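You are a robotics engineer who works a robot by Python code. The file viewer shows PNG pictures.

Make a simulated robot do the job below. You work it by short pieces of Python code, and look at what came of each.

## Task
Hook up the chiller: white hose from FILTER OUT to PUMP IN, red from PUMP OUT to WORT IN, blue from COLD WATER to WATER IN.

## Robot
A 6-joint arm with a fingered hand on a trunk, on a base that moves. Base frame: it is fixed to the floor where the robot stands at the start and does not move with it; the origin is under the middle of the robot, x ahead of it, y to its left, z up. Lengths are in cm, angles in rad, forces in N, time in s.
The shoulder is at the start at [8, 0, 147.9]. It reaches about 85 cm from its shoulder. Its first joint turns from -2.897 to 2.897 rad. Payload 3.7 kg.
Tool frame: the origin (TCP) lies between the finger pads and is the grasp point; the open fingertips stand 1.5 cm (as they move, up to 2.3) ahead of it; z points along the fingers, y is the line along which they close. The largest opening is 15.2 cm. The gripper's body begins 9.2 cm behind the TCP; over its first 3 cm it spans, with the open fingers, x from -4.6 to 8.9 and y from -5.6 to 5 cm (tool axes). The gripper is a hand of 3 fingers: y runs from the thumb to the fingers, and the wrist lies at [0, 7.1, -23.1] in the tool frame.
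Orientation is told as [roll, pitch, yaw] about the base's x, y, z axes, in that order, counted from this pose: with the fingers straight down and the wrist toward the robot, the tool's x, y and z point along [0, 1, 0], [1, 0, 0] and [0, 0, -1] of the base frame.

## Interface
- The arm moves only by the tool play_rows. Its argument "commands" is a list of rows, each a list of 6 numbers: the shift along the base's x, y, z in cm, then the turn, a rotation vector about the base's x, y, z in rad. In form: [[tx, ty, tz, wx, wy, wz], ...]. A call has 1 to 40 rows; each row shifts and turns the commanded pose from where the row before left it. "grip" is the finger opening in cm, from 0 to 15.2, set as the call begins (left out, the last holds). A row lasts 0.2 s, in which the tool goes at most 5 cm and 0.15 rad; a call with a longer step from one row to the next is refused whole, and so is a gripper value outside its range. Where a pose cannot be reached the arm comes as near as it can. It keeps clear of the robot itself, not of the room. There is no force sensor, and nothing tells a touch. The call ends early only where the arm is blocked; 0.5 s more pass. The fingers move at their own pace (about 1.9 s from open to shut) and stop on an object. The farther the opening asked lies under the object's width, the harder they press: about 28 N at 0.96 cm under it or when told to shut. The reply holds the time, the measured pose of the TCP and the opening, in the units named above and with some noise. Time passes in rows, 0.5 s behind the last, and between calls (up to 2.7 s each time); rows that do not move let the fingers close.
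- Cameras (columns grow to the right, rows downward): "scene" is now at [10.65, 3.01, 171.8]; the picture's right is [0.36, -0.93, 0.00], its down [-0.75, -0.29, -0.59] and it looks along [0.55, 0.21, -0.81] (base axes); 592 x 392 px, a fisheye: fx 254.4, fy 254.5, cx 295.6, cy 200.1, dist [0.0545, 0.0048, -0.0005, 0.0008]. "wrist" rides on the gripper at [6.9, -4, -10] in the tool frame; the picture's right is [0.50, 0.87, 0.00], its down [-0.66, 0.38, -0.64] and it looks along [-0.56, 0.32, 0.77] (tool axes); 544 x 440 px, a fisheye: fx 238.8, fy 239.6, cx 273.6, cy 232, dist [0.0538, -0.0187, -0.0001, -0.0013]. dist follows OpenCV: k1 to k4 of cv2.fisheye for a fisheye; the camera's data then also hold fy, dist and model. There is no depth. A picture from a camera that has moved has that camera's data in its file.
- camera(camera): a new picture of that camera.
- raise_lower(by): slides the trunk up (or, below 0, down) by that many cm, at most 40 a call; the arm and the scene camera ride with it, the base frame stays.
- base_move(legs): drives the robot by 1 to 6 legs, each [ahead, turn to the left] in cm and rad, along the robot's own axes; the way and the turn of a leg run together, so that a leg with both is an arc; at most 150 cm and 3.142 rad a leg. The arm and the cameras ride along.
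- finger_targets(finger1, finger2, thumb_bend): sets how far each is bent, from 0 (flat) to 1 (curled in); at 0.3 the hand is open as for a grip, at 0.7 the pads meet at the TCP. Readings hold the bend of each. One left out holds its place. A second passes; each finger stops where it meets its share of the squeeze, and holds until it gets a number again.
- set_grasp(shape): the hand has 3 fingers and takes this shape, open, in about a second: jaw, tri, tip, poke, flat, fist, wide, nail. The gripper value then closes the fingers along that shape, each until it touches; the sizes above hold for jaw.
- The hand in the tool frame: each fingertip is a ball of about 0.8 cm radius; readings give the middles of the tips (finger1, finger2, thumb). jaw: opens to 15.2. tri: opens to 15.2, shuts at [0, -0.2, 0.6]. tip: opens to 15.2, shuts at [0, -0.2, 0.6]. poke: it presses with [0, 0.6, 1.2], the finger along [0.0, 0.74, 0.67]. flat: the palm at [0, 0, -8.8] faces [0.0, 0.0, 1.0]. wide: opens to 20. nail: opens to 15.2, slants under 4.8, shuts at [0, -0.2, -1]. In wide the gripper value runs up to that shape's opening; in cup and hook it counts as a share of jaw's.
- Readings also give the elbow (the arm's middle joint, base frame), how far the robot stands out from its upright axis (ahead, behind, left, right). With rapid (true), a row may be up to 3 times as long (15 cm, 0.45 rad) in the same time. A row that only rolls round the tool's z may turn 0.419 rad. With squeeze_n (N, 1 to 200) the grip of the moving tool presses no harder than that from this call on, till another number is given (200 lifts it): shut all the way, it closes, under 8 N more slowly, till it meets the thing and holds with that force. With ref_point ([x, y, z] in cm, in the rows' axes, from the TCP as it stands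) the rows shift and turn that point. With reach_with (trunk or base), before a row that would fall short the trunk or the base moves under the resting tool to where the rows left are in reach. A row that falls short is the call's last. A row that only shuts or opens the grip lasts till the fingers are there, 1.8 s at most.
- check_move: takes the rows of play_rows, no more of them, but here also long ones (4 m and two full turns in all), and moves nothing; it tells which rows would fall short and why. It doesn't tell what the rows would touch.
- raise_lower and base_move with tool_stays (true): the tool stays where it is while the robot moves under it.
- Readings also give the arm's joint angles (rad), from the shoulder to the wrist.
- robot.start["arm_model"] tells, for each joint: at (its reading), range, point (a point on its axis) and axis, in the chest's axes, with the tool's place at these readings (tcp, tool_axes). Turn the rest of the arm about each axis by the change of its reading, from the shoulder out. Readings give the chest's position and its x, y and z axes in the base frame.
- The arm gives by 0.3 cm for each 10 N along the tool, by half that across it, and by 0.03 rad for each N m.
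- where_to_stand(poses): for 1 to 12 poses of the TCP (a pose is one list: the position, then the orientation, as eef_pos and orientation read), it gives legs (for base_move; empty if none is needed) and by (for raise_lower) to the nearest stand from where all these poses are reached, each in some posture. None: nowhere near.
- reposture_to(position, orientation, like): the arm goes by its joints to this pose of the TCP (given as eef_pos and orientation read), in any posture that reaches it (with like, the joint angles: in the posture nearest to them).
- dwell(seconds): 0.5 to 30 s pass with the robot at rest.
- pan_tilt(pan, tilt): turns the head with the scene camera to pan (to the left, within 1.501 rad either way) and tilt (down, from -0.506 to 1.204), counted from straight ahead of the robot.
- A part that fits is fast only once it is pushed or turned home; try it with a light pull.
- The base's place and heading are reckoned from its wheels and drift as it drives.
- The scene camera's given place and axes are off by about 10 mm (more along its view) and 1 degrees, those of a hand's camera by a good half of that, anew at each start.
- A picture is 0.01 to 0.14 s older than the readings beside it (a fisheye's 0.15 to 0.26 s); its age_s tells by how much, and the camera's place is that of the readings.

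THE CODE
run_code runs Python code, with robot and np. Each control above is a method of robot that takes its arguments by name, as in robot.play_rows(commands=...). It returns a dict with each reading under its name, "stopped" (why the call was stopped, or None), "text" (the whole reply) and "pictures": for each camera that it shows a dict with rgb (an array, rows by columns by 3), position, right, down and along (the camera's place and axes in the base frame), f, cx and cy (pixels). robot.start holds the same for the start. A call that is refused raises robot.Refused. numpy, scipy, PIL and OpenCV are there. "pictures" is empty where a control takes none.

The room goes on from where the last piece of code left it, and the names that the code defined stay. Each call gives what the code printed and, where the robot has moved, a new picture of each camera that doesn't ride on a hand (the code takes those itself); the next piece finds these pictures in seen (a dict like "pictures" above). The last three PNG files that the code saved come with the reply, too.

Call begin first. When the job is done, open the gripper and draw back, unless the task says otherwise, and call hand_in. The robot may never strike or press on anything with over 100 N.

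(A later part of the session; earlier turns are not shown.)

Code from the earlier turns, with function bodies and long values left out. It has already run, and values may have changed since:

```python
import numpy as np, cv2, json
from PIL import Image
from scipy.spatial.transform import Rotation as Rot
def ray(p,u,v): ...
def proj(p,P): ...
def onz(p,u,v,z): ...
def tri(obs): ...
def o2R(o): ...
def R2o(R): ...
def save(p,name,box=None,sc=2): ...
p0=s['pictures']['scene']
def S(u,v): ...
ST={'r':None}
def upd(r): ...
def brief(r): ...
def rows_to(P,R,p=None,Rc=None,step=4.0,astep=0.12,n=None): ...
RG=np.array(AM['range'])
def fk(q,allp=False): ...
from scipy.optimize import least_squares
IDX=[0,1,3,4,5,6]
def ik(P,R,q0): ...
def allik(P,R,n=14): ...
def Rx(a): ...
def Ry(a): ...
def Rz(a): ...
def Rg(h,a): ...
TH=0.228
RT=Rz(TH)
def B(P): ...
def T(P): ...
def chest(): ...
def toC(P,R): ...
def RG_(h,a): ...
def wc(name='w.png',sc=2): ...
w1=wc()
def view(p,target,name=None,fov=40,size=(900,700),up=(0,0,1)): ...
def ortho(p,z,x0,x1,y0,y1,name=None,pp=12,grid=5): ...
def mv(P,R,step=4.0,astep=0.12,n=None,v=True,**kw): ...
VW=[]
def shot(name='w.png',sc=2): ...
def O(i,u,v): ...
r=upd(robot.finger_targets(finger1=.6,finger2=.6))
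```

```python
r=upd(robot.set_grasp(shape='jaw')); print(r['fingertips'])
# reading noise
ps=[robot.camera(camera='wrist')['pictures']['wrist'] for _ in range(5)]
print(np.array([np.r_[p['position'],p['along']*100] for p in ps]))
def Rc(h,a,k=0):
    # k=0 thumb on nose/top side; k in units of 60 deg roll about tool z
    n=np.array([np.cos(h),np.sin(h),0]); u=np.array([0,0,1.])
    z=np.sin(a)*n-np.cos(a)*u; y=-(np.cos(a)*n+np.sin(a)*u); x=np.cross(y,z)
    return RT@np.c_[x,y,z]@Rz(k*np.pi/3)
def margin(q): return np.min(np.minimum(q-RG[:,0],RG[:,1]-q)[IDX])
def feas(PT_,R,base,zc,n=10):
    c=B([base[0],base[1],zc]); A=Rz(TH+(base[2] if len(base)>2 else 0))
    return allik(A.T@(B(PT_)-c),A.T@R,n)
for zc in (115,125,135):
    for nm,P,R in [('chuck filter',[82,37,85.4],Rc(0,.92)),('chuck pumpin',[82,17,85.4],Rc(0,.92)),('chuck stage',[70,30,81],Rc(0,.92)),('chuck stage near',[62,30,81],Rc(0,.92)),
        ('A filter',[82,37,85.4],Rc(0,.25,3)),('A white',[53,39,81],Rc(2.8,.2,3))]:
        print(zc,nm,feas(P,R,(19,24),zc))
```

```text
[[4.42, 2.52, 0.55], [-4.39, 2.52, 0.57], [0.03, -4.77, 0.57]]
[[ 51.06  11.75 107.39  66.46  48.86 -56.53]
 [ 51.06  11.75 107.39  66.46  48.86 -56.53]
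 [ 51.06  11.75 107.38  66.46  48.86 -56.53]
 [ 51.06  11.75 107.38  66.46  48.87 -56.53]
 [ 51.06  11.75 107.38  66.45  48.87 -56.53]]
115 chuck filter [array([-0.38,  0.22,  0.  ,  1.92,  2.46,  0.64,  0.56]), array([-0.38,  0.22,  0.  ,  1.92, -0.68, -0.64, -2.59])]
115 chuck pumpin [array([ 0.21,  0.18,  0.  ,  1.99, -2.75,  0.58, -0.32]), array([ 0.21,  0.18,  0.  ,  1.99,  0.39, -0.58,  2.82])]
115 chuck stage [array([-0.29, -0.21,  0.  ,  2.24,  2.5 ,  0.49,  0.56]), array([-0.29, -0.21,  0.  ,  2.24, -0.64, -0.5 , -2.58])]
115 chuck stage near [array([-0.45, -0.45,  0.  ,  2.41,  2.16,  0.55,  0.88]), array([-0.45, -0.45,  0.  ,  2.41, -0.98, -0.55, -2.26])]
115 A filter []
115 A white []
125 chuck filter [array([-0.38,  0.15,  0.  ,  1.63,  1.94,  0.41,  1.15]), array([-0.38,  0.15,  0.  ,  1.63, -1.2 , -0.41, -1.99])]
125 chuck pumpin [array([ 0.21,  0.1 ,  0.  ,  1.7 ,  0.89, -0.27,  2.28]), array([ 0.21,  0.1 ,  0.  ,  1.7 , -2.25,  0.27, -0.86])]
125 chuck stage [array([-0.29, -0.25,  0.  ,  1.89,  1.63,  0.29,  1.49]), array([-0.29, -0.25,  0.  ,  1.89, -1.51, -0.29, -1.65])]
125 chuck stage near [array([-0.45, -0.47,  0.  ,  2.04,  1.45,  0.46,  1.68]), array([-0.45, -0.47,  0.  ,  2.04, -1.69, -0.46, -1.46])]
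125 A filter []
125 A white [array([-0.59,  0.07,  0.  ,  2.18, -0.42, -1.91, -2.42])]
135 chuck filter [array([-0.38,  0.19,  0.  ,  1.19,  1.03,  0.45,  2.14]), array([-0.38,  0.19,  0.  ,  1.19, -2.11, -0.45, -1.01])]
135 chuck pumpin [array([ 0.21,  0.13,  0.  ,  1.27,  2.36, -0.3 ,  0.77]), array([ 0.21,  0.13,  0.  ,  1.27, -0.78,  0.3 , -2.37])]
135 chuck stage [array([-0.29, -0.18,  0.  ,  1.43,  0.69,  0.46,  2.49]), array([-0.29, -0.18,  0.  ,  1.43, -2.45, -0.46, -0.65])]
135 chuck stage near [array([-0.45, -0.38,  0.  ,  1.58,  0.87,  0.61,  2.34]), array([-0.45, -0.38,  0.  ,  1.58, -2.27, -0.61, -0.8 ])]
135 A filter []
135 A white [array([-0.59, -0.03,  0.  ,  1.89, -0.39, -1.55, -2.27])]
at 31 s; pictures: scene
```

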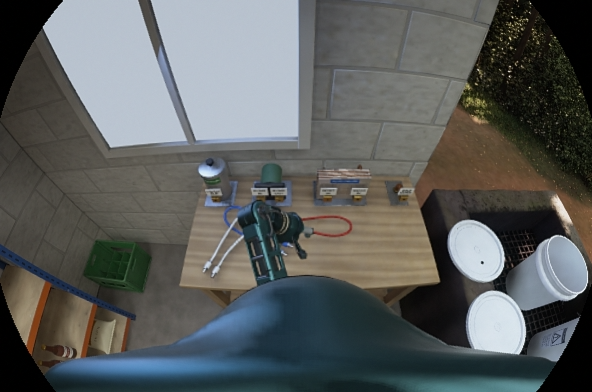

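```python
def camtool(w):
    # nominal camera->tool, return tool pose from picture pose
    Rw=np.c_[w['right'],w['down'],w['along']]
    R=Rw@RCT.T; return np.array(w['position'])-R@PCT,R
# nominal extrinsics from averaged readings
acc=[];accR=[]
for i in range(12):
    r=upd(robot.dwell(seconds=0.5)); w=robot.camera(camera='wrist')['pictures']['wrist']
    acc.append(ST['R'].T@(w['position']-ST['p'])); accR.append(ST['R'].T@np.c_[w['right'],w['down'],w['along']])
PCT=np.mean(acc,0); RCT=Rot.from_matrix(accR).mean().as_matrix(); print(PCT,np.std(acc,0)); print(np.round(RCT,4).tolist())
r=upd(robot.play_rows(commands=[[0]*6],grip=15.2))
cands=[([66,0,95],Rc(0,.5,-1)),([66,8,95],Rc(0,.7,-0.5)),([68,12,94],Rc(0,.9,0)),([68,0,94],Rc(0,.9,0)),([68,-10,94],Rc(0,.9,0)),([68,-10,95],Rc(0,.6,0.7)),([68,5,95],Rc(0,.5,1.2)),([66,15,96],Rc(0,.4,1.5)),([66,5,96],Rc(0,.3,2)),([66,-5,96],Rc(0,.3,2.5))]
print(ST['r']['joint angles'], np.round(RT.T@ST['R'],2))
for P,R in cands: print(P,allik(*toC(B(P),R),n=8))
```

```text
[ 6.85 -3.88 -9.98] [0. 0. 0.]
[[0.4997, -0.6617, -0.5589], [0.8662, 0.3825, 0.3217], [0.0009, -0.6449, 0.7643]]
[-0.326, 0.173, 0.0, 1.801, -0.789, -1.847, -1.421] [[-0.96 -0.01  0.3 ]
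 [-0.01  1.    0.  ]
 [-0.3  -0.   -0.96]]
[66, 0, 95] [array([ 0.2 ,  0.02,  0.  ,  1.67,  0.86, -1.09,  1.55])]
[66, 8, 95] [array([-0.18, -0.13,  0.  ,  1.64,  0.73, -0.23,  2.05]), array([-0.18, -0.13,  0.  ,  1.64, -2.41,  0.23, -1.09])]
[68, 12, 94] [array([-0.47, -0.03,  0.  ,  1.31,  1.01,  0.57,  2.2 ]), array([-0.47, -0.03,  0.  ,  1.3 , -2.14, -0.57, -0.94])]
[68, 0, 94] []
[68, -10, 94] [array([ 0.4 , -0.06,  0.  ,  1.33,  2.21, -0.51,  0.87]), array([ 0.4 , -0.06,  0.  ,  1.33, -0.93,  0.51, -2.27])]
[68, -10, 95] [array([ 0.18, -0.02,  0.  ,  1.62,  2.53,  0.49,  1.08]), array([ 0.18, -0.02,  0.  ,  1.62, -0.61, -0.49, -2.06])]
[68, 5, 95] [array([-0.34,  0.15,  0.  ,  1.53, -0.9 , -1.33, -1.3 ])]
[66, 15, 96] [array([-0.56,  0.35,  0.  ,  1.36, -0.8 , -1.76, -1.  ])]
[66, 5, 96] [array([-0.27,  0.37,  0.  ,  1.39, -0.59, -1.96, -0.86])]
[66, -5, 96] []
at 37 s; pictures: scene
```

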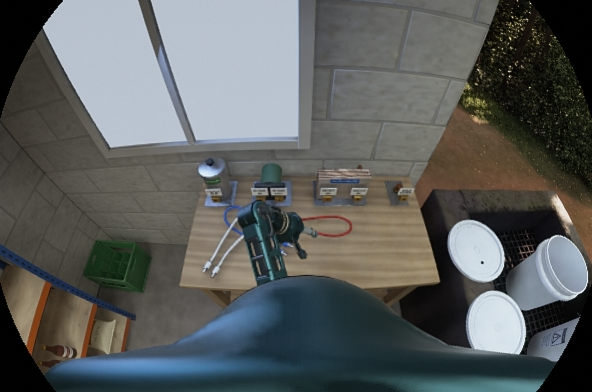

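```python
for w in VW: print(w['tR'].T@(w['position']-w['tp']))
def qnow(): return np.array(ST['r']['joint angles'],float)
def simpath(P,R,p=None,R0_=None,q=None,n=None):
    p=ST['p'] if p is None else p; R0_=ST['R'] if R0_ is None else R0_; q=qnow() if q is None else q
    wv=Rot.from_matrix(R@R0_.T).as_rotvec(); d=np.array(P)-p
    n=n or int(max(2,np.linalg.norm(d)/2,np.linalg.norm(wv)/0.06))
    mx=0; me=0; mm=9
    for i in range(1,n+1):
        Pi=p+d*i/n; Ri=Rot.from_rotvec(wv*i/n).as_matrix()@R0_
        q2,e=ik(*toC(Pi,Ri),q); mx=max(mx,np.abs(q2-q).max()); me=max(me,e); mm=min(mm,margin(q2)); q=q2
    return q,dict(maxstep=round(mx,2),err=round(me,2),margin=round(mm,2))
def jpath(q1,q0=None):
    q0=qnow() if q0 is None else q0; c,A=chest()
    Ps=np.array([T(c+A@fk(q0+(q1-q0)*t)[0]) for t in np.linspace(0,1,21)])
    return Ps.min(0),Ps.max(0)
seq=[([66,5,96],Rc(0,.3,1.9)),([68,15,94],Rc(0,.45,1.5)),([70,5,92],Rc(0,.5,1.2)),([70,-6,93],Rc(0,.5,0.9)),([70,-12,93],Rc(0,.5,0.3))]
for P,R in seq:
    q,info=simpath(B(P),R); print(q,info)
    if info['err']>0.1 or info['maxstep']>0.5: print('skip'); continue
    mv(B(P),R); shot('w%d.png'%(len(VW)%3))
```

```text
[  6.71  -3.83 -10.08]
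[ 6.83 -4.01 -9.83]
[  6.77  -3.87 -10.  ]
[-0.28  0.36  0.    1.41 -0.63 -1.91 -0.95] {'maxstep': np.float64(0.07), 'err': np.float64(0.0), 'margin': np.float64(0.09)}
T pos [65.92  5.06 96.3 ] err 0.32 aerr 0.006 w 15.2 stop None q [-0.288, 0.36, 0.0, 1.419, -0.639, -1.93, -0.949]
view 3
[-0.55  0.38  0.    1.22 -0.81 -1.64 -0.89] {'maxstep': np.float64(0.04), 'err': np.float64(0.0), 'margin': np.float64(0.12)}
T pos [68.28 14.92 94.03] err 0.29 aerr 0.008 w 15.2 stop None q [-0.552, 0.391, 0.0, 1.201, -0.81, -1.637, -0.901]
view 4
[-0.33  0.22  0.    1.32 -0.92 -1.23 -1.19] {'maxstep': np.float64(0.09), 'err': np.float64(0.0), 'margin': np.float64(0.44)}
T pos [69.84  5.04 92.07] err 0.18 aerr 0.004 w 15.2 stop None q [-0.33, 0.211, 0.0, 1.339, -0.916, -1.234, -1.201]
view 5
[ 0.01  0.11  0.    1.48 -0.8  -0.8  -1.71] {'maxstep': np.float64(0.12), 'err': np.float64(0.0), 'margin': np.float64(0.86)}
T pos [69.78 -5.75 92.8 ] err 0.39 aerr 0.005 w 15.2 stop None q [0.003, 0.101, 0.0, 1.48, -0.798, -0.798, -1.712]
view 6
[ 0.26  0.09  0.    1.46  0.01 -0.36 -3.  ] {'maxstep': np.float64(0.23), 'err': np.float64(1.33), 'margin': np.float64(0.0)}
skip
at 44 s; pictures: scene, w1.png, w2.png, w0.png
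```

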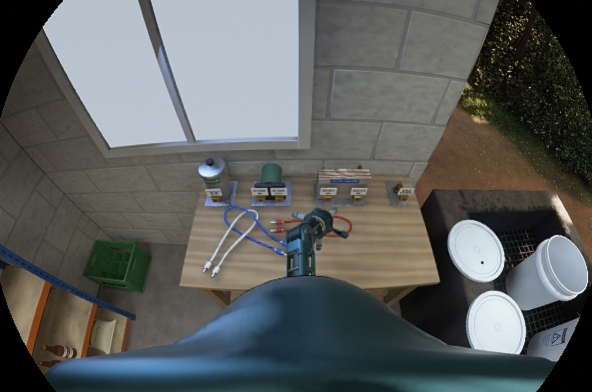

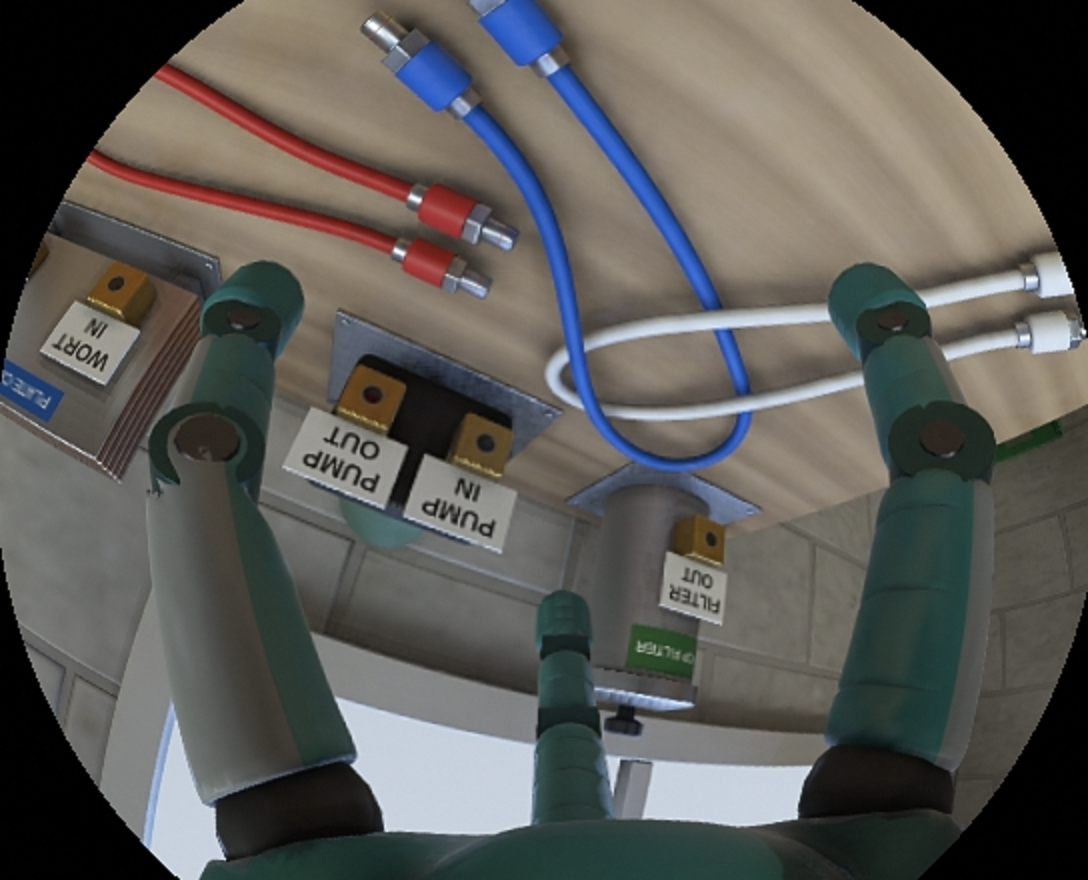

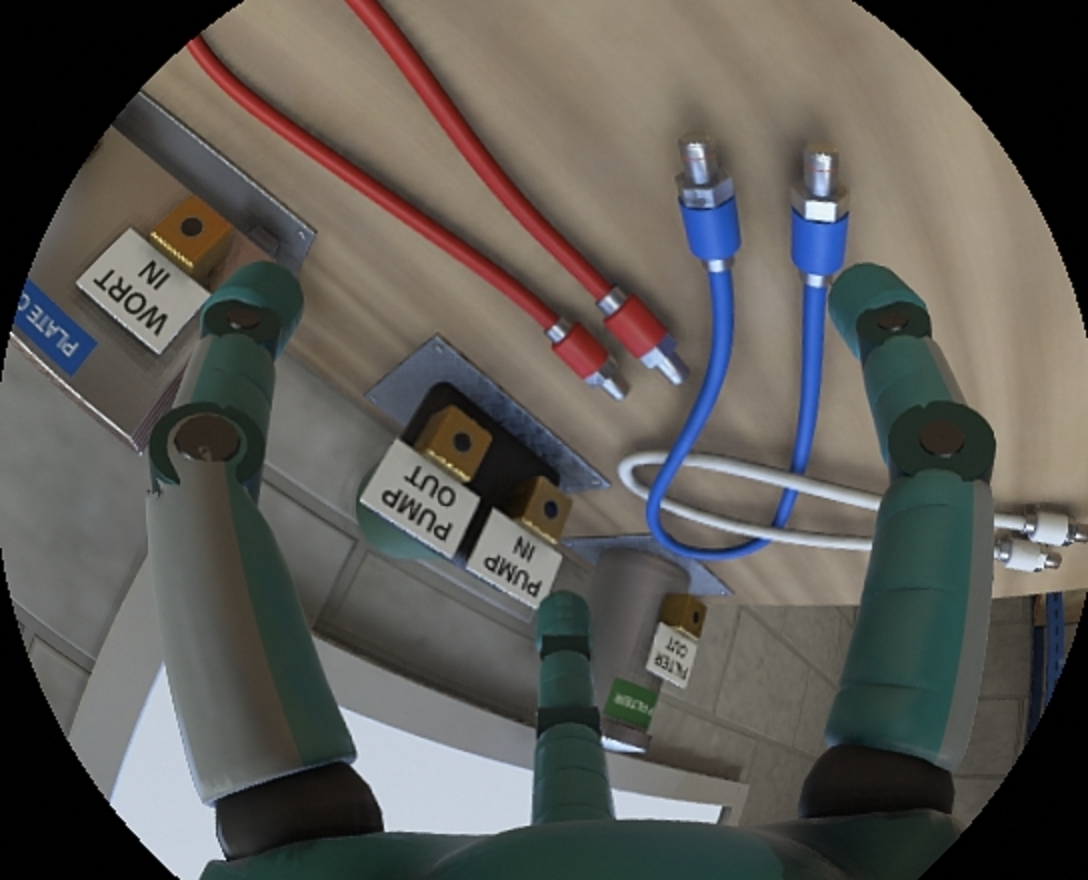

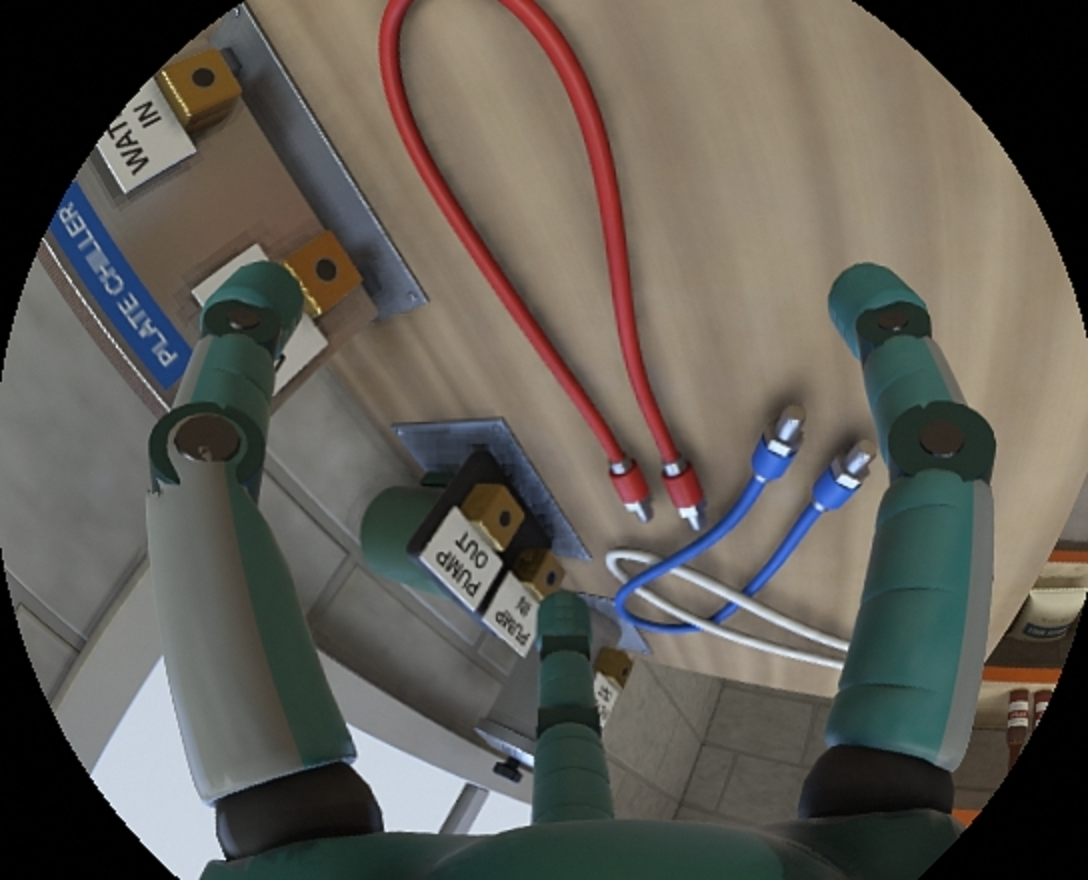

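```python
def go(PT_,R,force=False,**kw):
    q,info=simpath(B(PT_),R)
    if (info['err']>0.1 or info['maxstep']>0.5) and not force: print('skip',q,info); return None
    return mv(B(PT_),R,**kw)
seq=[([70,5,93],Rc(0,.7,0.6)),([72,14,92],Rc(0,.9,0.2)),([73,24,92],Rc(0,.9,0)),([72,33,93],Rc(0.1,.9,0)),([62,28,95],Rc(0,.6,0.3))]
for P,R in seq:
    if go(P,R): shot('w%d.png'%(len(VW)%3))
```

```text
T pos [70.09  4.69 93.02] err 0.33 aerr 0.009 w 15.2 stop None q [-0.312, 0.04, 0.0, 1.393, -1.351, -0.712, -1.246]
view 7
T pos [71.96 14.26 91.95] err 0.27 aerr 0.010 w 15.2 stop None q [-0.518, 0.173, 0.0, 0.974, -2.084, -0.761, -0.757]
view 8
T pos [73.09 23.9  92.22] err 0.26 aerr 0.012 w 15.2 stop None q [-0.703, 0.45, 0.0, 0.513, -2.183, -0.923, -0.733]
view 9
skip [-0.83  0.63  0.    0.24 -2.22 -0.97 -0.65] {'maxstep': np.float64(0.15), 'err': np.float64(1.17), 'margin': np.float64(0.2)}
T pos [62.08 28.08 94.75] err 0.28 aerr 0.003 w 15.2 stop None q [-0.953, 0.232, 0.0, 1.264, -1.283, -1.15, -1.433]
view 10
at 51 s; pictures: scene, w2.png, w0.png, w1.png
```

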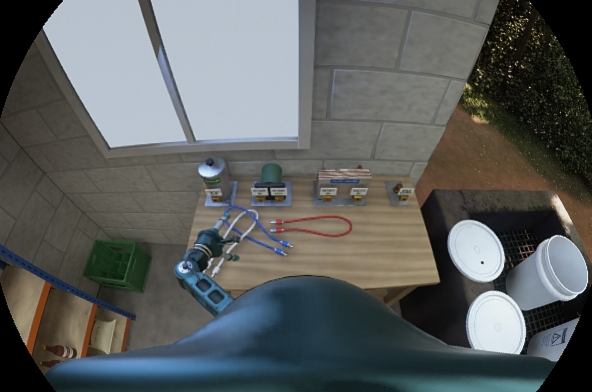

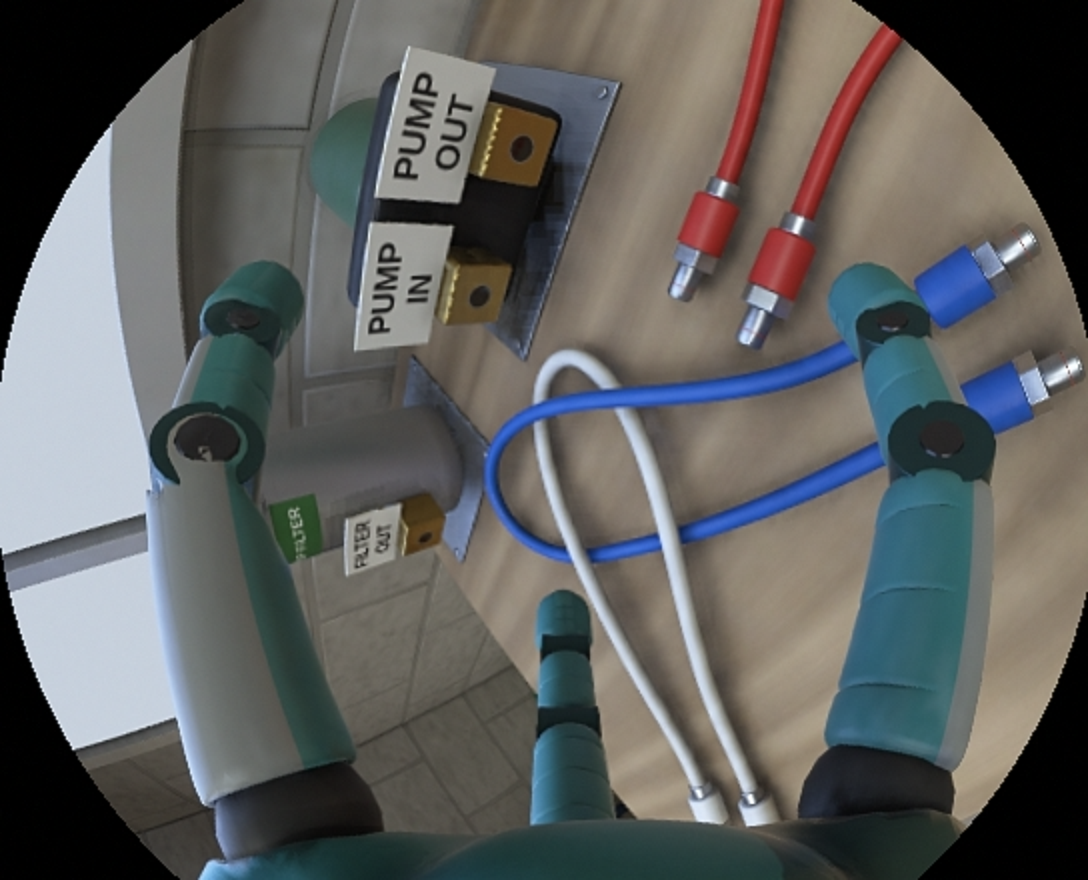

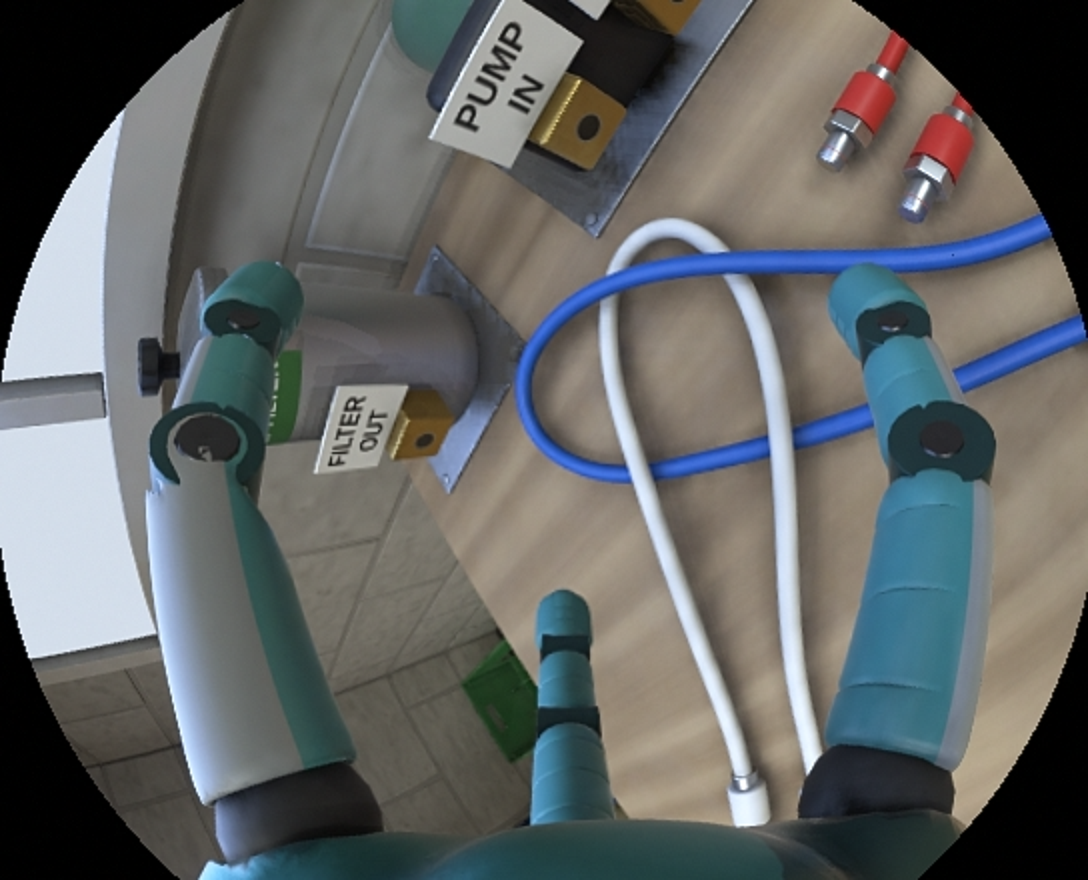

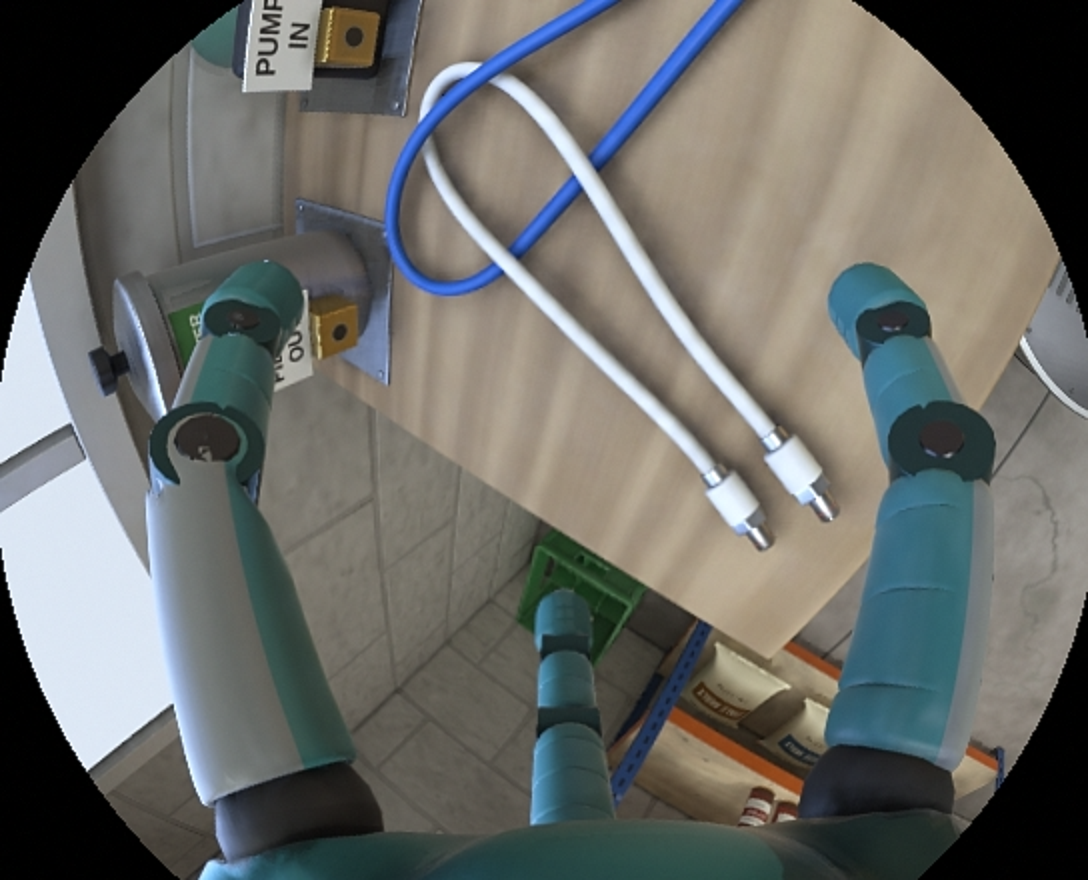

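```python
OB={}
def add(i,**k):
    for n,(u,v) in k.items(): OB.setdefault(n,[]).append((i,u/2-0.25,v/2-0.25))
add(0,hPO=(508,509),hPI=(579,536),hF=(718,586),hW=(307,428))
add(1,hPO=(503,474),hPI=(619,521),hF=(810,597),hW=(177,338),hA=(36,274))
add(2,hPO=(357,471),hPI=(487,521),hF=(730,607),hW=(72,344))
add(8,POtr=(409,47),PObr=(496,68),PObl=(459,203),POtl=(376,197),PItr=(370,223),PIbr=(452,225),PIbl=(428,343),PItl=(355,350),Ftr=(346,517),Fbr=(401,502),Fbl=(402,560),Ftl=(346,575),hPO=(522,149),hPI=(479,296),hF=(426,538))
add(9,PIbr=(582,41),PIbl=(510,166),PItl=(429,135),Ftr=(336,387),Fbr=(407,385),Fbl=(377,466),Ftl=(313,473),hPI=(589,127),hF=(425,440))
add(4,PObr=(312,408),PObl=(408,446),POtl=(382,513),POtr=(283,467),PIbr=(423,453),PIbl=(517,490),PItl=(501,551),PItr=(404,513),Fbr=(667,551),Fbl=(726,565),Ftl=(722,623),Ftr=(660,608),Wbr=(72,302),Wbl=(141,333),Wtl=(105,385),Wtr=(40,353),hPO=(372,395),hPI=(486,443),hF=(710,539),hW=(115,283))
add(5,PObr=(399,440),PObl=(479,492),POtl=(450,559),POtr=(359,500),PIbr=(495,508),PIbl=(563,553),PItl=(537,608),PItr=(466,566),Wbr=(131,227),Wbl=(212,295),Wtl=(160,353),Wtr=(76,285),hPO=(463,440),hPI=(551,510),hW=(191,227),hF=(696,617))
add(6,hA=(203,77),hW=(326,270),hPO=(505,519),hPI=(551,578),PObr=(456,506),PObl=(501,563),POtl=(476,611),POtr=(419,557))
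add(10,hPI=(354,37),hF=(339,331))
def corr(w,x,dp=None):
    Rw=np.c_[w['right'],w['down'],w['along']]; Rw=Rot.from_matrix(Rw).as_matrix()
    Rn=Rw@Rot.from_rotvec(x[3:6]).as_matrix(); pos=np.array(w['position'])+Rw@x[:3]
    if dp is not None: pos=pos+dp[:3]; Rn=Rot.from_rotvec(dp[3:]).as_matrix()@Rn
    c=dict(w); c.update(position=pos,right=Rn[:,0],down=Rn[:,1],along=Rn[:,2]); 
    if len(x)>6: c['f']=w['f']*(1+x[6]); c['fy']=w['fy']*(1+x[6]); c['cx']=w['cx']+x[7]; c['cy']=w['cy']+x[8]
    return c
def BA(OB,ne=6,sp=None,sa=0.002,spx=0.4):
    names=list(OB); X0=np.array([tri([(VW[i],u,v) for i,u,v in OB[n]])[0] for n in names]); vs=sorted({i for n in names for i,_,_ in OB[n]})
    byv={i:[(k,u,v) for k,n in enumerate(names) for j,u,v in OB[n] if j==i] for i in vs}
    byv={i:(np.array([a[0] for a in L]),np.array([a[1:] for a in L])) for i,L in byv.items()}
    nv=len(vs)*6 if sp else 0
    def f(x):
        X=x[ne+nv:].reshape(-1,3); res=[]
        for a,i in enumerate(vs):
            c=corr(VW[i],x[:ne],x[ne+6*a:ne+6*a+6] if sp else None); k,uv=byv[i]
            res.append(((proj(c,X[k])-uv)/spx).ravel())
        res.append(x[:3]/0.6); res.append(x[3:6]/0.012)
        if ne>6: res.append(x[6:9]/[0.01,2,2])
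        if sp: res.append((x[ne:ne+nv].reshape(-1,6)/([sp]*3+[sa]*3)).ravel())
        return np.concatenate(res)
    o=least_squares(f,np.r_[np.zeros(ne+nv),X0.ravel()],loss='soft_l1',x_scale='jac')
    nob=sum(len(v) for v in OB.values())*2
    sd=np.sqrt(np.diag(np.linalg.inv(o.jac.T@o.jac)))
    print('rms px %.3f'%(np.sqrt(np.mean(o.fun[:nob]**2))*spx),'ext',o.x[:3],np.degrees(o.x[3:6]),o.x[6:ne],'sd',sd[:3],np.degrees(sd[3:6]))
    return o.x[:ne],dict(zip(names,o.x[ne+nv:].reshape(-1,3))),dict(zip(vs,o.x[ne:ne+nv].reshape(-1,6))) if sp else None
EX,LM,_=BA(OB)
for n in LM: print(n,T(LM[n]))
_=BA(OB,9)
e,l,d=BA(OB,6,sp=0.1)
for i in d: print(i,d[i][:3],np.degrees(d[i][3:]))
```

```text
rms px 0.675 ext [-0.58  0.03  0.55] [ 0.36 -0.12  0.89] [] sd [0.07 0.11 0.22] [0.14 0.11 0.11]
hPO [85.92  8.63 85.16]
hPI [85.9  16.62 85.2 ]
hF [85.72 36.57 85.32]
hW [ 85.98 -11.78  85.19]
hA [ 86.34 -24.96  84.98]
POtr [87.35  5.24 91.35]
PObr [87.09  5.32 87.05]
PObl [87.45 12.06 86.82]
POtl [87.04 11.94 91.46]
PItr [87.75 13.4  91.2 ]
PIbr [87.26 13.2  87.02]
PIbl [87.33 20.08 86.9 ]
PItl [87.83 20.11 91.2 ]
Ftr [88.02 34.05 91.15]
Fbr [87.65 33.73 86.79]
Fbl [86.93 40.07 86.54]
Ftl [87.86 40.98 91.2 ]
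Wbr [ 86.51 -14.65  87.31]
Wbl [87.55 -8.38 86.88]
Wtl [87.41 -8.39 91.29]
Wtr [ 87.35 -14.98  91.44]
rms px 0.662 ext [-0.55  0.05  0.73] [0.13 0.06 0.84] [-0.01  0.88  1.19] sd [0.08 0.12 0.26] [0.35 0.31 0.12]
rms px 0.569 ext [-0.59 -0.16  0.22] [-0.15 -0.22  0.56] [] sd [0.12 0.2  0.4 ] [0.25 0.19 0.26]
0 [-0.2  -0.09 -0.03] [-0.06  0.1   0.02]
1 [ 0.02  0.15 -0.  ] [-0.11 -0.03  0.  ]
2 [0.04 0.   0.02] [-0.03 -0.03 -0.  ]
4 [ 0.   -0.04  0.01] [ 0.23  0.02 -0.01]
5 [-0.03 -0.01  0.05] [ 0.04 -0.04  0.04]
6 [ 0.03  0.04 -0.01] [ 0.05  0.01 -0.05]
8 [ 0.01 -0.01  0.01] [0.   0.02 0.02]
9 [-0.02  0.03 -0.08] [-0.02  0.03 -0.01]
10 [ 0.05 -0.02  0.02] [-0.02 -0.03 -0.02]
at 51 s; pictures: none, as the robot has not moved
```

```python
def patch(c,C,e1,e2,hw,hh,pp=20):
    a=(np.arange(int(2*hw*pp)+1)/pp-hw); b=(np.arange(int(2*hh*pp)+1)/pp-hh)
    AA,BB=np.meshgrid(a,b); Pw=C+AA[...,None]*e1+BB[...,None]*e2
    m=proj(c,Pw).astype(np.float32)
    return cv2.remap(c['rgb'],m[...,0],m[...,1],cv2.INTER_CUBIC),m
# finger mask (open hand)
FM=np.zeros((440,544),np.uint8)
for poly in ([(195,300),(255,252),(310,275),(305,330),(275,380),(270,500),(365,750),(390,815),(800,815),(795,760),(822,740),(870,490),(880,440),(855,360),(820,300),(840,258),(890,256),(940,320),(1005,420),(1003,560),(965,760),(965,880),(195,880),(195,800),(138,600),(138,430),(170,390)],[(528,830),(530,590),(598,585),(618,830)]):
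    cv2.fillPoly(FM,[np.array(poly,np.int32)//2],1)
yy,xx=np.mgrid[:440,:544]; FM[np.hypot(xx-273.6,yy-232)>268]=1
def vis(m):
    if m[...,0].min()<2 or m[...,1].min()<2 or m[...,0].max()>541 or m[...,1].max()>437: return False
    return FM[m[...,1].astype(int),m[...,0].astype(int)].max()==0
EY=B([0,-1,0]); EZ=np.array([0,0,-1.])
def hole(c,C,e1=None,dbg=None):
    e1=EY if e1 is None else e1; C=C.copy()
    for it in range(3):
        im,m=patch(c,C,e1,EZ,1.3,1.3,30)
        g=im[...,0].astype(float)-im[...,2].astype(float)*0.0
        Y,X=np.mgrid[:g.shape[0],:g.shape[1]]; rr=np.hypot(X-39,Y-39)/30
        hi=np.median(g[(rr>0.95)&(rr<1.25)]); lo=np.percentile(g[rr<0.8],15)
        wgt=np.clip((hi*0.75+lo*0.25-g)/(0.5*(hi-lo)),0,1)*(rr<1.05)
        dx=((wgt*X).sum()/wgt.sum()-39)/30; dy=((wgt*Y).sum()/wgt.sum()-39)/30
        C=C+dx*e1+dy*EZ
    if dbg is not None: dbg.append(im)
    return proj(c,C),2*np.sqrt(wgt.sum()/np.pi)/30,m
OB2={}; dbg=[]
for it in range(2):
    OB2={}
    for n in ['hPO','hPI','hF','hW','hA']:
        for i,w in enumerate(VW):
            c=corr(w,EX); _,m=patch(c,LM[n],EY,EZ,1.2,1.2)
            if not vis(m): continue
            d=LM[n]-c['position']
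            if abs(T(d)[0])/np.linalg.norm(d)<0.5: continue
            uv,dia,m=hole(c,LM[n],dbg=dbg if it else None); OB2.setdefault(n,[]).append((i,*uv))
            if it: print(n,i,round(dia,2),end='; ')
    for lab,hn in [('PO','hPO'),('PI','hPI'),('F','hF'),('W','hW')]:
        for k,(dy,dz) in enumerate([(-2.2,3.0),(2.2,3.0),(-2.2,5.1),(2.2,5.1)]):
            nm='%s%d'%(lab,k)
            C=LM.get(nm,LM[hn]+B([1.5,dy,dz])); L=[]
            for i,w in enumerate(VW):
                c=corr(w,EX); im,m=patch(c,C,EY,EZ,1.15,1.05)
                d=C-c['position']; cs=abs(T(d)[0])/np.linalg.norm(d)
                if vis(m) and cs>0.5: L.append((cs/np.linalg.norm(d),i,c))
            if len(L)<3: continue
            L.sort(key=lambda t:-t[0])
            def G(c,hw,hh): return cv2.GaussianBlur(cv2.cvtColor(patch(c,C,EY,EZ,hw,hh)[0],cv2.COLOR_RGB2GRAY).astype(np.float32),(0,0),1.5)
            ref=G(L[0][2],1.15,1.05)
            for _,i,c in L:
                g=G(c,1.65,1.55); cc=cv2.matchTemplate(g,ref,cv2.TM_CCOEFF_NORMED); y,x=np.unravel_index(cc.argmax(),cc.shape)
                if cc.max()<0.8 or min(x,y)==0 or x==cc.shape[1]-1 or y==cc.shape[0]-1: continue
                fx=x+0.5*(cc[y,x-1]-cc[y,x+1])/(cc[y,x-1]-2*cc[y,x]+cc[y,x+1]); fy=y+0.5*(cc[y-1,x]-cc[y+1,x])/(cc[y-1,x]-2*cc[y,x]+cc[y+1,x])
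                P=C+(fx-(cc.shape[1]-1)/2)/20*EY+(fy-(cc.shape[0]-1)/2)/20*EZ
                OB2.setdefault(nm,[]).append((i,*proj(c,P)))
    OB2={k:v for k,v in OB2.items() if len(v)>=2}
    print(); EX,LM2,_=BA(OB2,spx=0.2); LM.update(LM2)
for n in LM2: print(n,len(OB2[n]),T(LM[n]))
_=BA(OB2,9,spx=0.2)
e,l,d=BA(OB2,6,sp=0.1,spx=0.15)
for i in d: print(i,d[i][:3],np.degrees(d[i][3:]))
k=len(dbg); dbg+= [dbg[0]*0]*(-k%10); Image.fromarray(np.vstack([np.hstack(dbg[i:i+10]) for i in range(0,len(dbg),10)])).save('a.png')
```

```text
rms px 0.418 ext [-0.6  -0.09  0.52] [ 0.01 -0.04  0.53] [] sd [0.02 0.04 0.07] [0.04 0.04 0.04]
hPO 0 1.22; hPO 1 1.26; hPO 2 1.26; hPO 3 1.24; hPO 4 1.27; hPO 5 1.23; hPO 6 1.2; hPO 7 1.24; hPO 8 1.26; hPI 0 1.23; hPI 1 1.21; hPI 2 1.28; hPI 3 1.25; hPI 4 1.28; hPI 5 1.24; hPI 7 1.16; hPI 8 1.26; hPI 9 1.27; hPI 10 1.28; hF 0 1.21; hF 1 1.17; hF 2 1.2; hF 4 1.21; hF 5 1.08; hF 8 1.19; hF 9 1.25; hF 10 1.26; hW 0 1.23; hW 2 1.29; hW 3 1.26; hW 4 1.27; hW 5 1.28; 
rms px 0.420 ext [-0.6  -0.1   0.53] [-0.   -0.04  0.52] [] sd [0.02 0.04 0.06] [0.04 0.04 0.04]
hPO 9 [86.01  8.69 85.22]
hPI 10 [86.01 16.74 85.19]
hF 8 [85.84 36.93 85.19]
hW 5 [ 86.29 -11.79  85.17]
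PO0 8 [87.21  6.52 88.39]
PO1 9 [87.27 10.86 88.37]
PO2 8 [87.22  6.52 90.42]
PO3 9 [87.27 10.88 90.39]
PI0 6 [87.39 14.66 88.29]
PI1 7 [87.23 18.88 88.29]
PI2 7 [87.23 14.47 90.4 ]
PI3 8 [87.31 18.97 90.34]
F0 8 [87.22 34.42 88.31]
F1 7 [87.04 38.78 88.38]
F2 7 [87.21 34.51 90.39]
F3 7 [87.09 38.79 90.45]
W0 3 [ 87.3  -13.7   88.36]
W1 5 [87.71 -9.46 87.89]
W2 3 [ 87.28 -13.79  90.44]
W3 6 [87.51 -9.39 90.  ]
rms px 0.416 ext [-0.59 -0.09  0.61] [-0.01 -0.1   0.51] [-0.   -0.25  0.13] sd [0.03 0.04 0.09] [0.16 0.18 0.05]
rms px 0.083 ext [-0.55 -0.07  0.25] [-0.17 -0.14  0.31] [] sd [0.09 0.15 0.32] [0.13 0.12 0.23]
0 [-0.05 -0.04 -0.02] [-0.01  0.06  0.05]
1 [-0.01  0.15  0.01] [-0.03 -0.03  0.02]
2 [ 0.03 -0.05 -0.02] [-0.02  0.01  0.02]
3 [ 0.02 -0.04  0.02] [ 0.   -0.01 -0.05]
4 [-0.01  0.01 -0.  ] [ 0.09  0.02 -0.02]
5 [-0.07  0.01  0.05] [-0.01 -0.01 -0.02]
6 [ 0.07 -0.02  0.03] [ 0.03 -0.03 -0.06]
7 [-0.16  0.02 -0.03] [0.06 0.07 0.01]
8 [0.05 0.04 0.02] [-0.09 -0.06  0.11]
9 [-0.    0.01 -0.05] [ 0.02  0.02 -0.  ]
10 [ 0.06 -0.03 -0.01] [-0.02 -0.02 -0.03]
at 51 s; pictures: a.png
```

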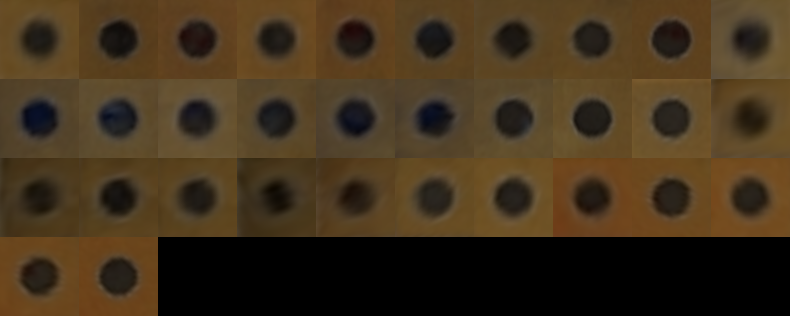

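```python
EX=e; LM.update(l); DP=d
def cam(i):
    return corr(VW[i],EX,DP.get(i))
for n in ['hPO','hPI','hF','hW']: print(n,T(LM[n]))
def OC(i,u,v): return (cam(i),u/2-0.25,v/2-0.25)
for n,ob in [('plate c1',[OC(4,337,310),OC(5,438,333),OC(6,502,418),OC(8,621,81)]),('plate c2',[OC(4,562,412),OC(5,611,486),OC(8,527,361),OC(9,598,238),OC(10,404,116)]),
  ('red near ferrule end',[OC(4,411,195),OC(5,603,293),OC(8,801,216),OC(1,592,263)]),('red near tip',[OC(4,516,240),OC(5,681,381),OC(8,749,346),OC(1,706,323)]),
  ('white L tip',[OC(10,765,546),OC(5,1056,563)]),('white R tip',[OC(10,830,517),OC(0,0,0)][:1]*2)][:5]:
    X,e_=tri(ob); print(n,T(X),e_)
a=ortho(cam(8),81.3,69,80,4,16,pp=50,grid=1); b=ortho(cam(4),81.3,69,80,4,16,pp=50,grid=1)
Image.fromarray(np.hstack([a,b])).save('a.png')
a=ortho(cam(5),81.3,58,70,0,12,pp=50,grid=1); b=ortho(cam(10),81.3,53,65,32,44,pp=50,grid=1)
Image.fromarray(np.hstack([a,b])).save('b.png')
```

```text
hPO [85.85  8.66 85.49]
hPI [85.73 16.67 85.51]
hF [85.48 36.73 85.5 ]
hW [ 86.13 -11.86  85.48]
plate c1 [86.43  3.68 80.21] [[-0.1, -0.6], [-0.9, 0.2], [-0.1, 0.2], [0.0, 0.9]]
plate c2 [86.08 21.6  80.31] [[0.2, -0.3], [0.4, -0.4], [-1.3, 0.1], [-0.2, -0.0], [0.4, -0.5]]
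red near ferrule end [73.96  6.57 80.97] [[-0.3, -0.1], [0.2, 0.1], [-0.5, 0.5], [-0.3, -0.4]]
red near tip [72.89 12.1  81.99] [[-1.0, 0.8], [1.1, -0.8], [-0.7, 0.6], [-0.3, -0.1]]
white L tip [54.18 37.44 81.5 ] [[-0.4, -0.2], [0.3, -0.0]]
at 51 s; pictures: a.png, b.png
```

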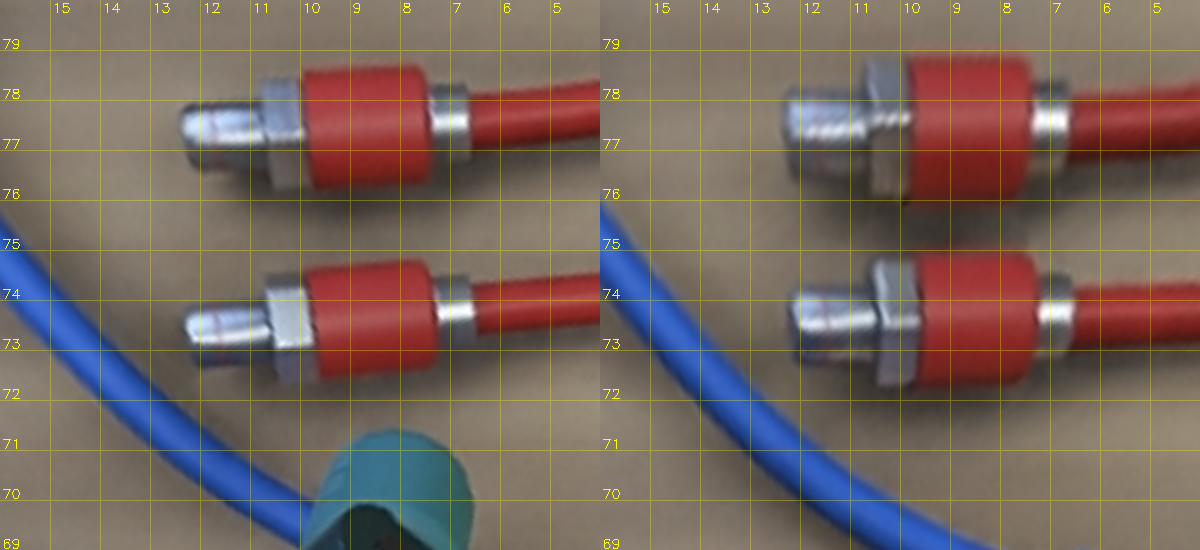

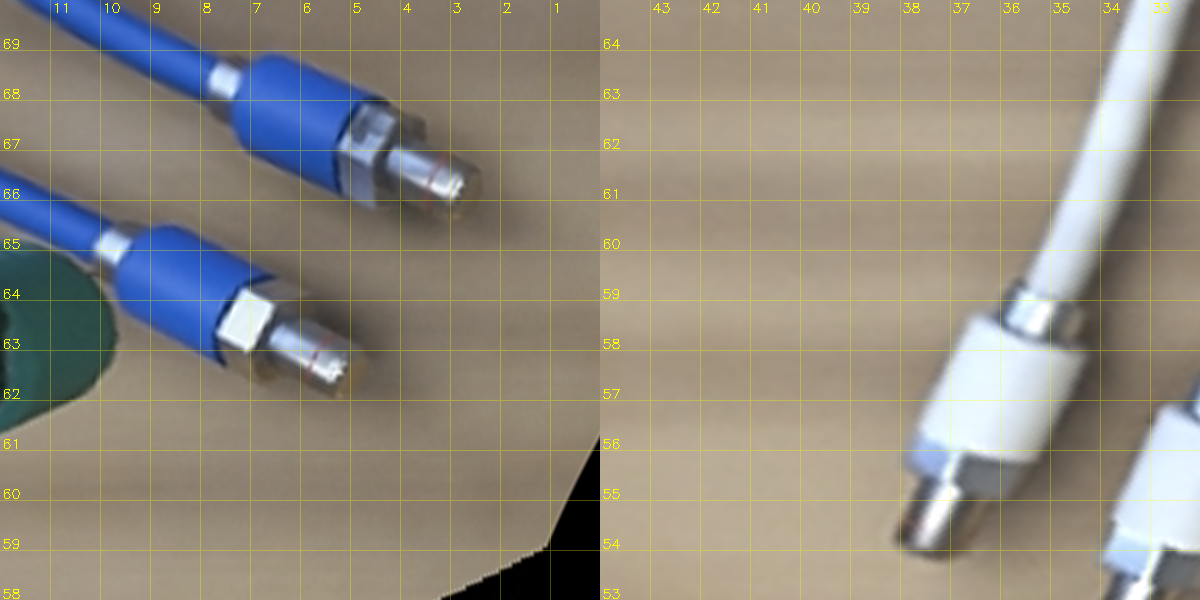

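```python
PCT=np.mean([w['tR'].T@(w['position']-w['tp']) for w in VW],0); RCT=Rot.from_matrix([w['tR'].T@np.c_[w['right'],w['down'],w['along']] for w in VW]).mean().as_matrix()
print(PCT,np.round(RCT,4).tolist())
PCT=np.array([6.9,-4,-10.])*0.5+PCT*0.5
def toolcam(w=None):
    w=dict(VW[0] if w is None else w); w.update(position=PCT,right=RCT[:,0],down=RCT[:,1],along=RCT[:,2]); return corr(w,EX)
tc=toolcam(); print(tc['position'])
for nm,(u,v) in dict(mid6=(290,440),dist6=(437,400),mid10=(473,507),dist10=(630,543),mid3=(205,440),dist3=(240,320)).items():
    d=ray(tc,u/2,v/2); print(nm,tc['position']+d*(1.1-tc['position'][0])/d[0])
for P in ([0,-8.44,.6],[7.28,4.2,.63],[-7.28,4.28,.64],[0,-2.66,.53],[2.41,1.44,.58],[-2.42,1.4,.6]): print(P,2*proj(tc,P)+.5)
for zc in (128,138):
  for by in (12,24):
    for nm,P,R in [('k0 filter',[82.5,37,85.4],Rc(0,.8)),('k0 pumpin',[82.5,17,85.4],Rc(0,.8)),('k1 filter',[83,37,85.4],Rc(0,.2,1)),('k1 pumpin',[83,17,85.4],Rc(0,.2,1)),
        ('k1 white',[57,36,81.7],Rc(2.75,.2,1)),('k3 white',[57,36,81.7],Rc(2.75,.2,3)),('k0 white',[57,36,81.7],Rc(2.75,.2,0))]:
        print(zc,by,nm,feas(P,R,(19,by),zc))
```

```text
[ 6.85 -3.88 -9.95] [[0.4991, -0.6635, -0.5573], [0.8665, 0.3818, 0.3214], [-0.0005, -0.6434, 0.7656]]
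[ 6.5  -4.37 -9.73]
mid6 [ 1.1  -5.77 -4.43]
dist6 [ 1.1  -3.77 -1.88]
mid10 [ 1.1  -2.68 -4.27]
dist10 [ 1.1   0.59 -3.68]
mid3 [ 1.1  -6.88 -5.11]
dist3 [ 1.1  -7.99 -2.06]
[0, -8.44, 0.6] [272.2  306.16]
[7.28, 4.2, 0.63] [855.91 306.67]
[-7.28, 4.28, 0.64] [564.93 609.29]
[0, -2.66, 0.53] [478.87 398.98]
[2.41, 1.44, 0.58] [664.19 396.18]
[-2.42, 1.4, 0.6] [566.45 510.75]
128 12 k0 filter [array([-0.63,  0.38,  0.  ,  1.28,  1.81,  0.65,  1.33]), array([-0.63,  0.38,  0.  ,  1.28, -1.33, -0.65, -1.81])]
128 12 k0 pumpin [array([-0.15,  0.13,  0.  ,  1.63,  2.64,  0.31,  0.49]), array([-0.15,  0.13,  0.  ,  1.64, -0.5 , -0.31, -2.65])]
128 12 k1 filter []
128 12 k1 pumpin [array([-0.23,  0.64,  0.  ,  1.24, -0.71, -1.46, -1.88])]
128 12 k1 white [array([-0.41,  0.28,  0.  ,  1.7 ,  0.83, -1.78,  2.19])]
128 12 k3 white [array([-0.73,  0.28,  0.  ,  1.8 , -0.46, -1.82, -2.19])]
128 12 k0 white []
128 24 k0 filter [array([-0.37,  0.2 ,  0.  ,  1.55,  2.16,  0.44,  0.97]), array([-0.37,  0.2 ,  0.  ,  1.55, -0.98, -0.44, -2.18])]
128 24 k0 pumpin [array([ 0.2 ,  0.14,  0.  ,  1.62,  0.65, -0.34,  2.5 ]), array([ 0.2 ,  0.14,  0.  ,  1.62, -2.49,  0.34, -0.64])]
128 24 k1 filter [array([-0.38,  0.73,  0.  ,  1.07, -0.76, -1.5 , -1.71])]
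128 24 k1 pumpin [array([ 0.02,  0.6 ,  0.  ,  1.32, -0.6 , -1.35, -2.09])]
128 24 k1 white []
128 24 k3 white [array([-0.43,  0.1 ,  0.  ,  2.05, -0.37, -1.78, -2.46])]
128 24 k0 white []
138 12 k0 filter [array([-0.63,  0.5 ,  0.  ,  0.67,  1.18,  0.69,  2.12]), array([-0.63,  0.5 ,  0.  ,  0.67, -1.96, -0.69, -1.02])]
138 12 k0 pumpin [array([-0.15,  0.18,  0.  ,  1.19,  0.86,  0.19,  2.3 ]), array([-0.15,  0.18,  0.  ,  1.19, -2.28, -0.19, -0.84])]
138 12 k1 filter []
138 12 k1 pumpin [array([-0.23,  0.65,  0.  ,  0.84, -0.78, -1.18, -1.61])]
138 12 k1 white [array([-0.41,  0.25,  0.  ,  1.36,  0.81, -1.53,  1.92])]
138 12 k3 white [array([-0.73,  0.22,  0.  ,  1.49, -0.45, -1.49, -2.03])]
138 12 k0 white []
138 24 k0 filter [array([-0.37,  0.25,  0.  ,  1.09,  1.19,  0.39,  2.  ]), array([-0.37,  0.25,  0.  ,  1.09, -1.95, -0.39, -1.14])]
138 24 k0 pumpin [array([ 0.2 ,  0.19,  0.  ,  1.18,  2.14, -0.24,  0.98]), array([ 0.2 ,  0.19,  0.  ,  1.18, -1.01,  0.24, -2.16])]
138 24 k1 filter [array([-0.38,  0.8 ,  0.  ,  0.53, -0.84, -1.18, -1.37])]
138 24 k1 pumpin [array([ 0.02,  0.59,  0.  ,  0.95, -0.68, -1.05, -1.85])]
138 24 k1 white [array([-0.09,  0.16,  0.  ,  1.5 ,  0.81, -1.78,  1.72])]
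138 24 k3 white [array([-0.43,  0.02,  0.  ,  1.75, -0.36, -1.43, -2.33])]
138 24 k0 white []
at 51 s; pictures: none, as the robot has not moved
```

```python
for nm,(u,v) in dict(shelf_post=(143,277),crate=(160,247),crate2=(170,217),leg=(246,290)).items(): print(nm,T(onz(p0,u,v,0)))
print('shelf post2',T(onz(p0,120,300,20)))
print('table corners',T(onz(p0,204,242.4,80)),T(onz(p0,448.4,271,80)))
print('leg foot',T(onz(VW[0],0,0,0)) if 0 else T(onz(w if 0 else dict(position=np.array([9.99,47.93,108.66]),right=np.array([.8662,.4996,.0005]),down=np.array([.3818,-.6625,.6445]),along=np.array([.3223,-.558,-.7646]),f=238.8,fy=239.6,cx=273.6,cy=232,dist=VW[0]['dist']),342,94,0)))
print(qnow())
go([58,5,104],Rc(0,.5,0.7))
r=upd(robot.pan_tilt(pan=0.9,tilt=1.0))
```

```text
shelf_post [ 46.36 123.53   0.  ]
crate [ 73.59 119.21   0.  ]
crate2 [102.03 122.16   0.  ]
leg [54.31 41.37  0.  ]
shelf post2 [ 22.33 120.39  20.  ]
table corners [50.42 44.63 80.  ] [ 50.56 -57.6   80.  ]
leg foot [52.98 40.55  0.  ]
[-0.95  0.23  0.    1.26 -1.28 -1.15 -1.43]
T pos [ 57.84   4.89 103.93] err 0.20 aerr 0.004 w 15.2 stop None q [-0.443, -0.182, 0.0, 2.189, -0.857, -1.274, -1.906]
at 55 s; pictures: scene
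```

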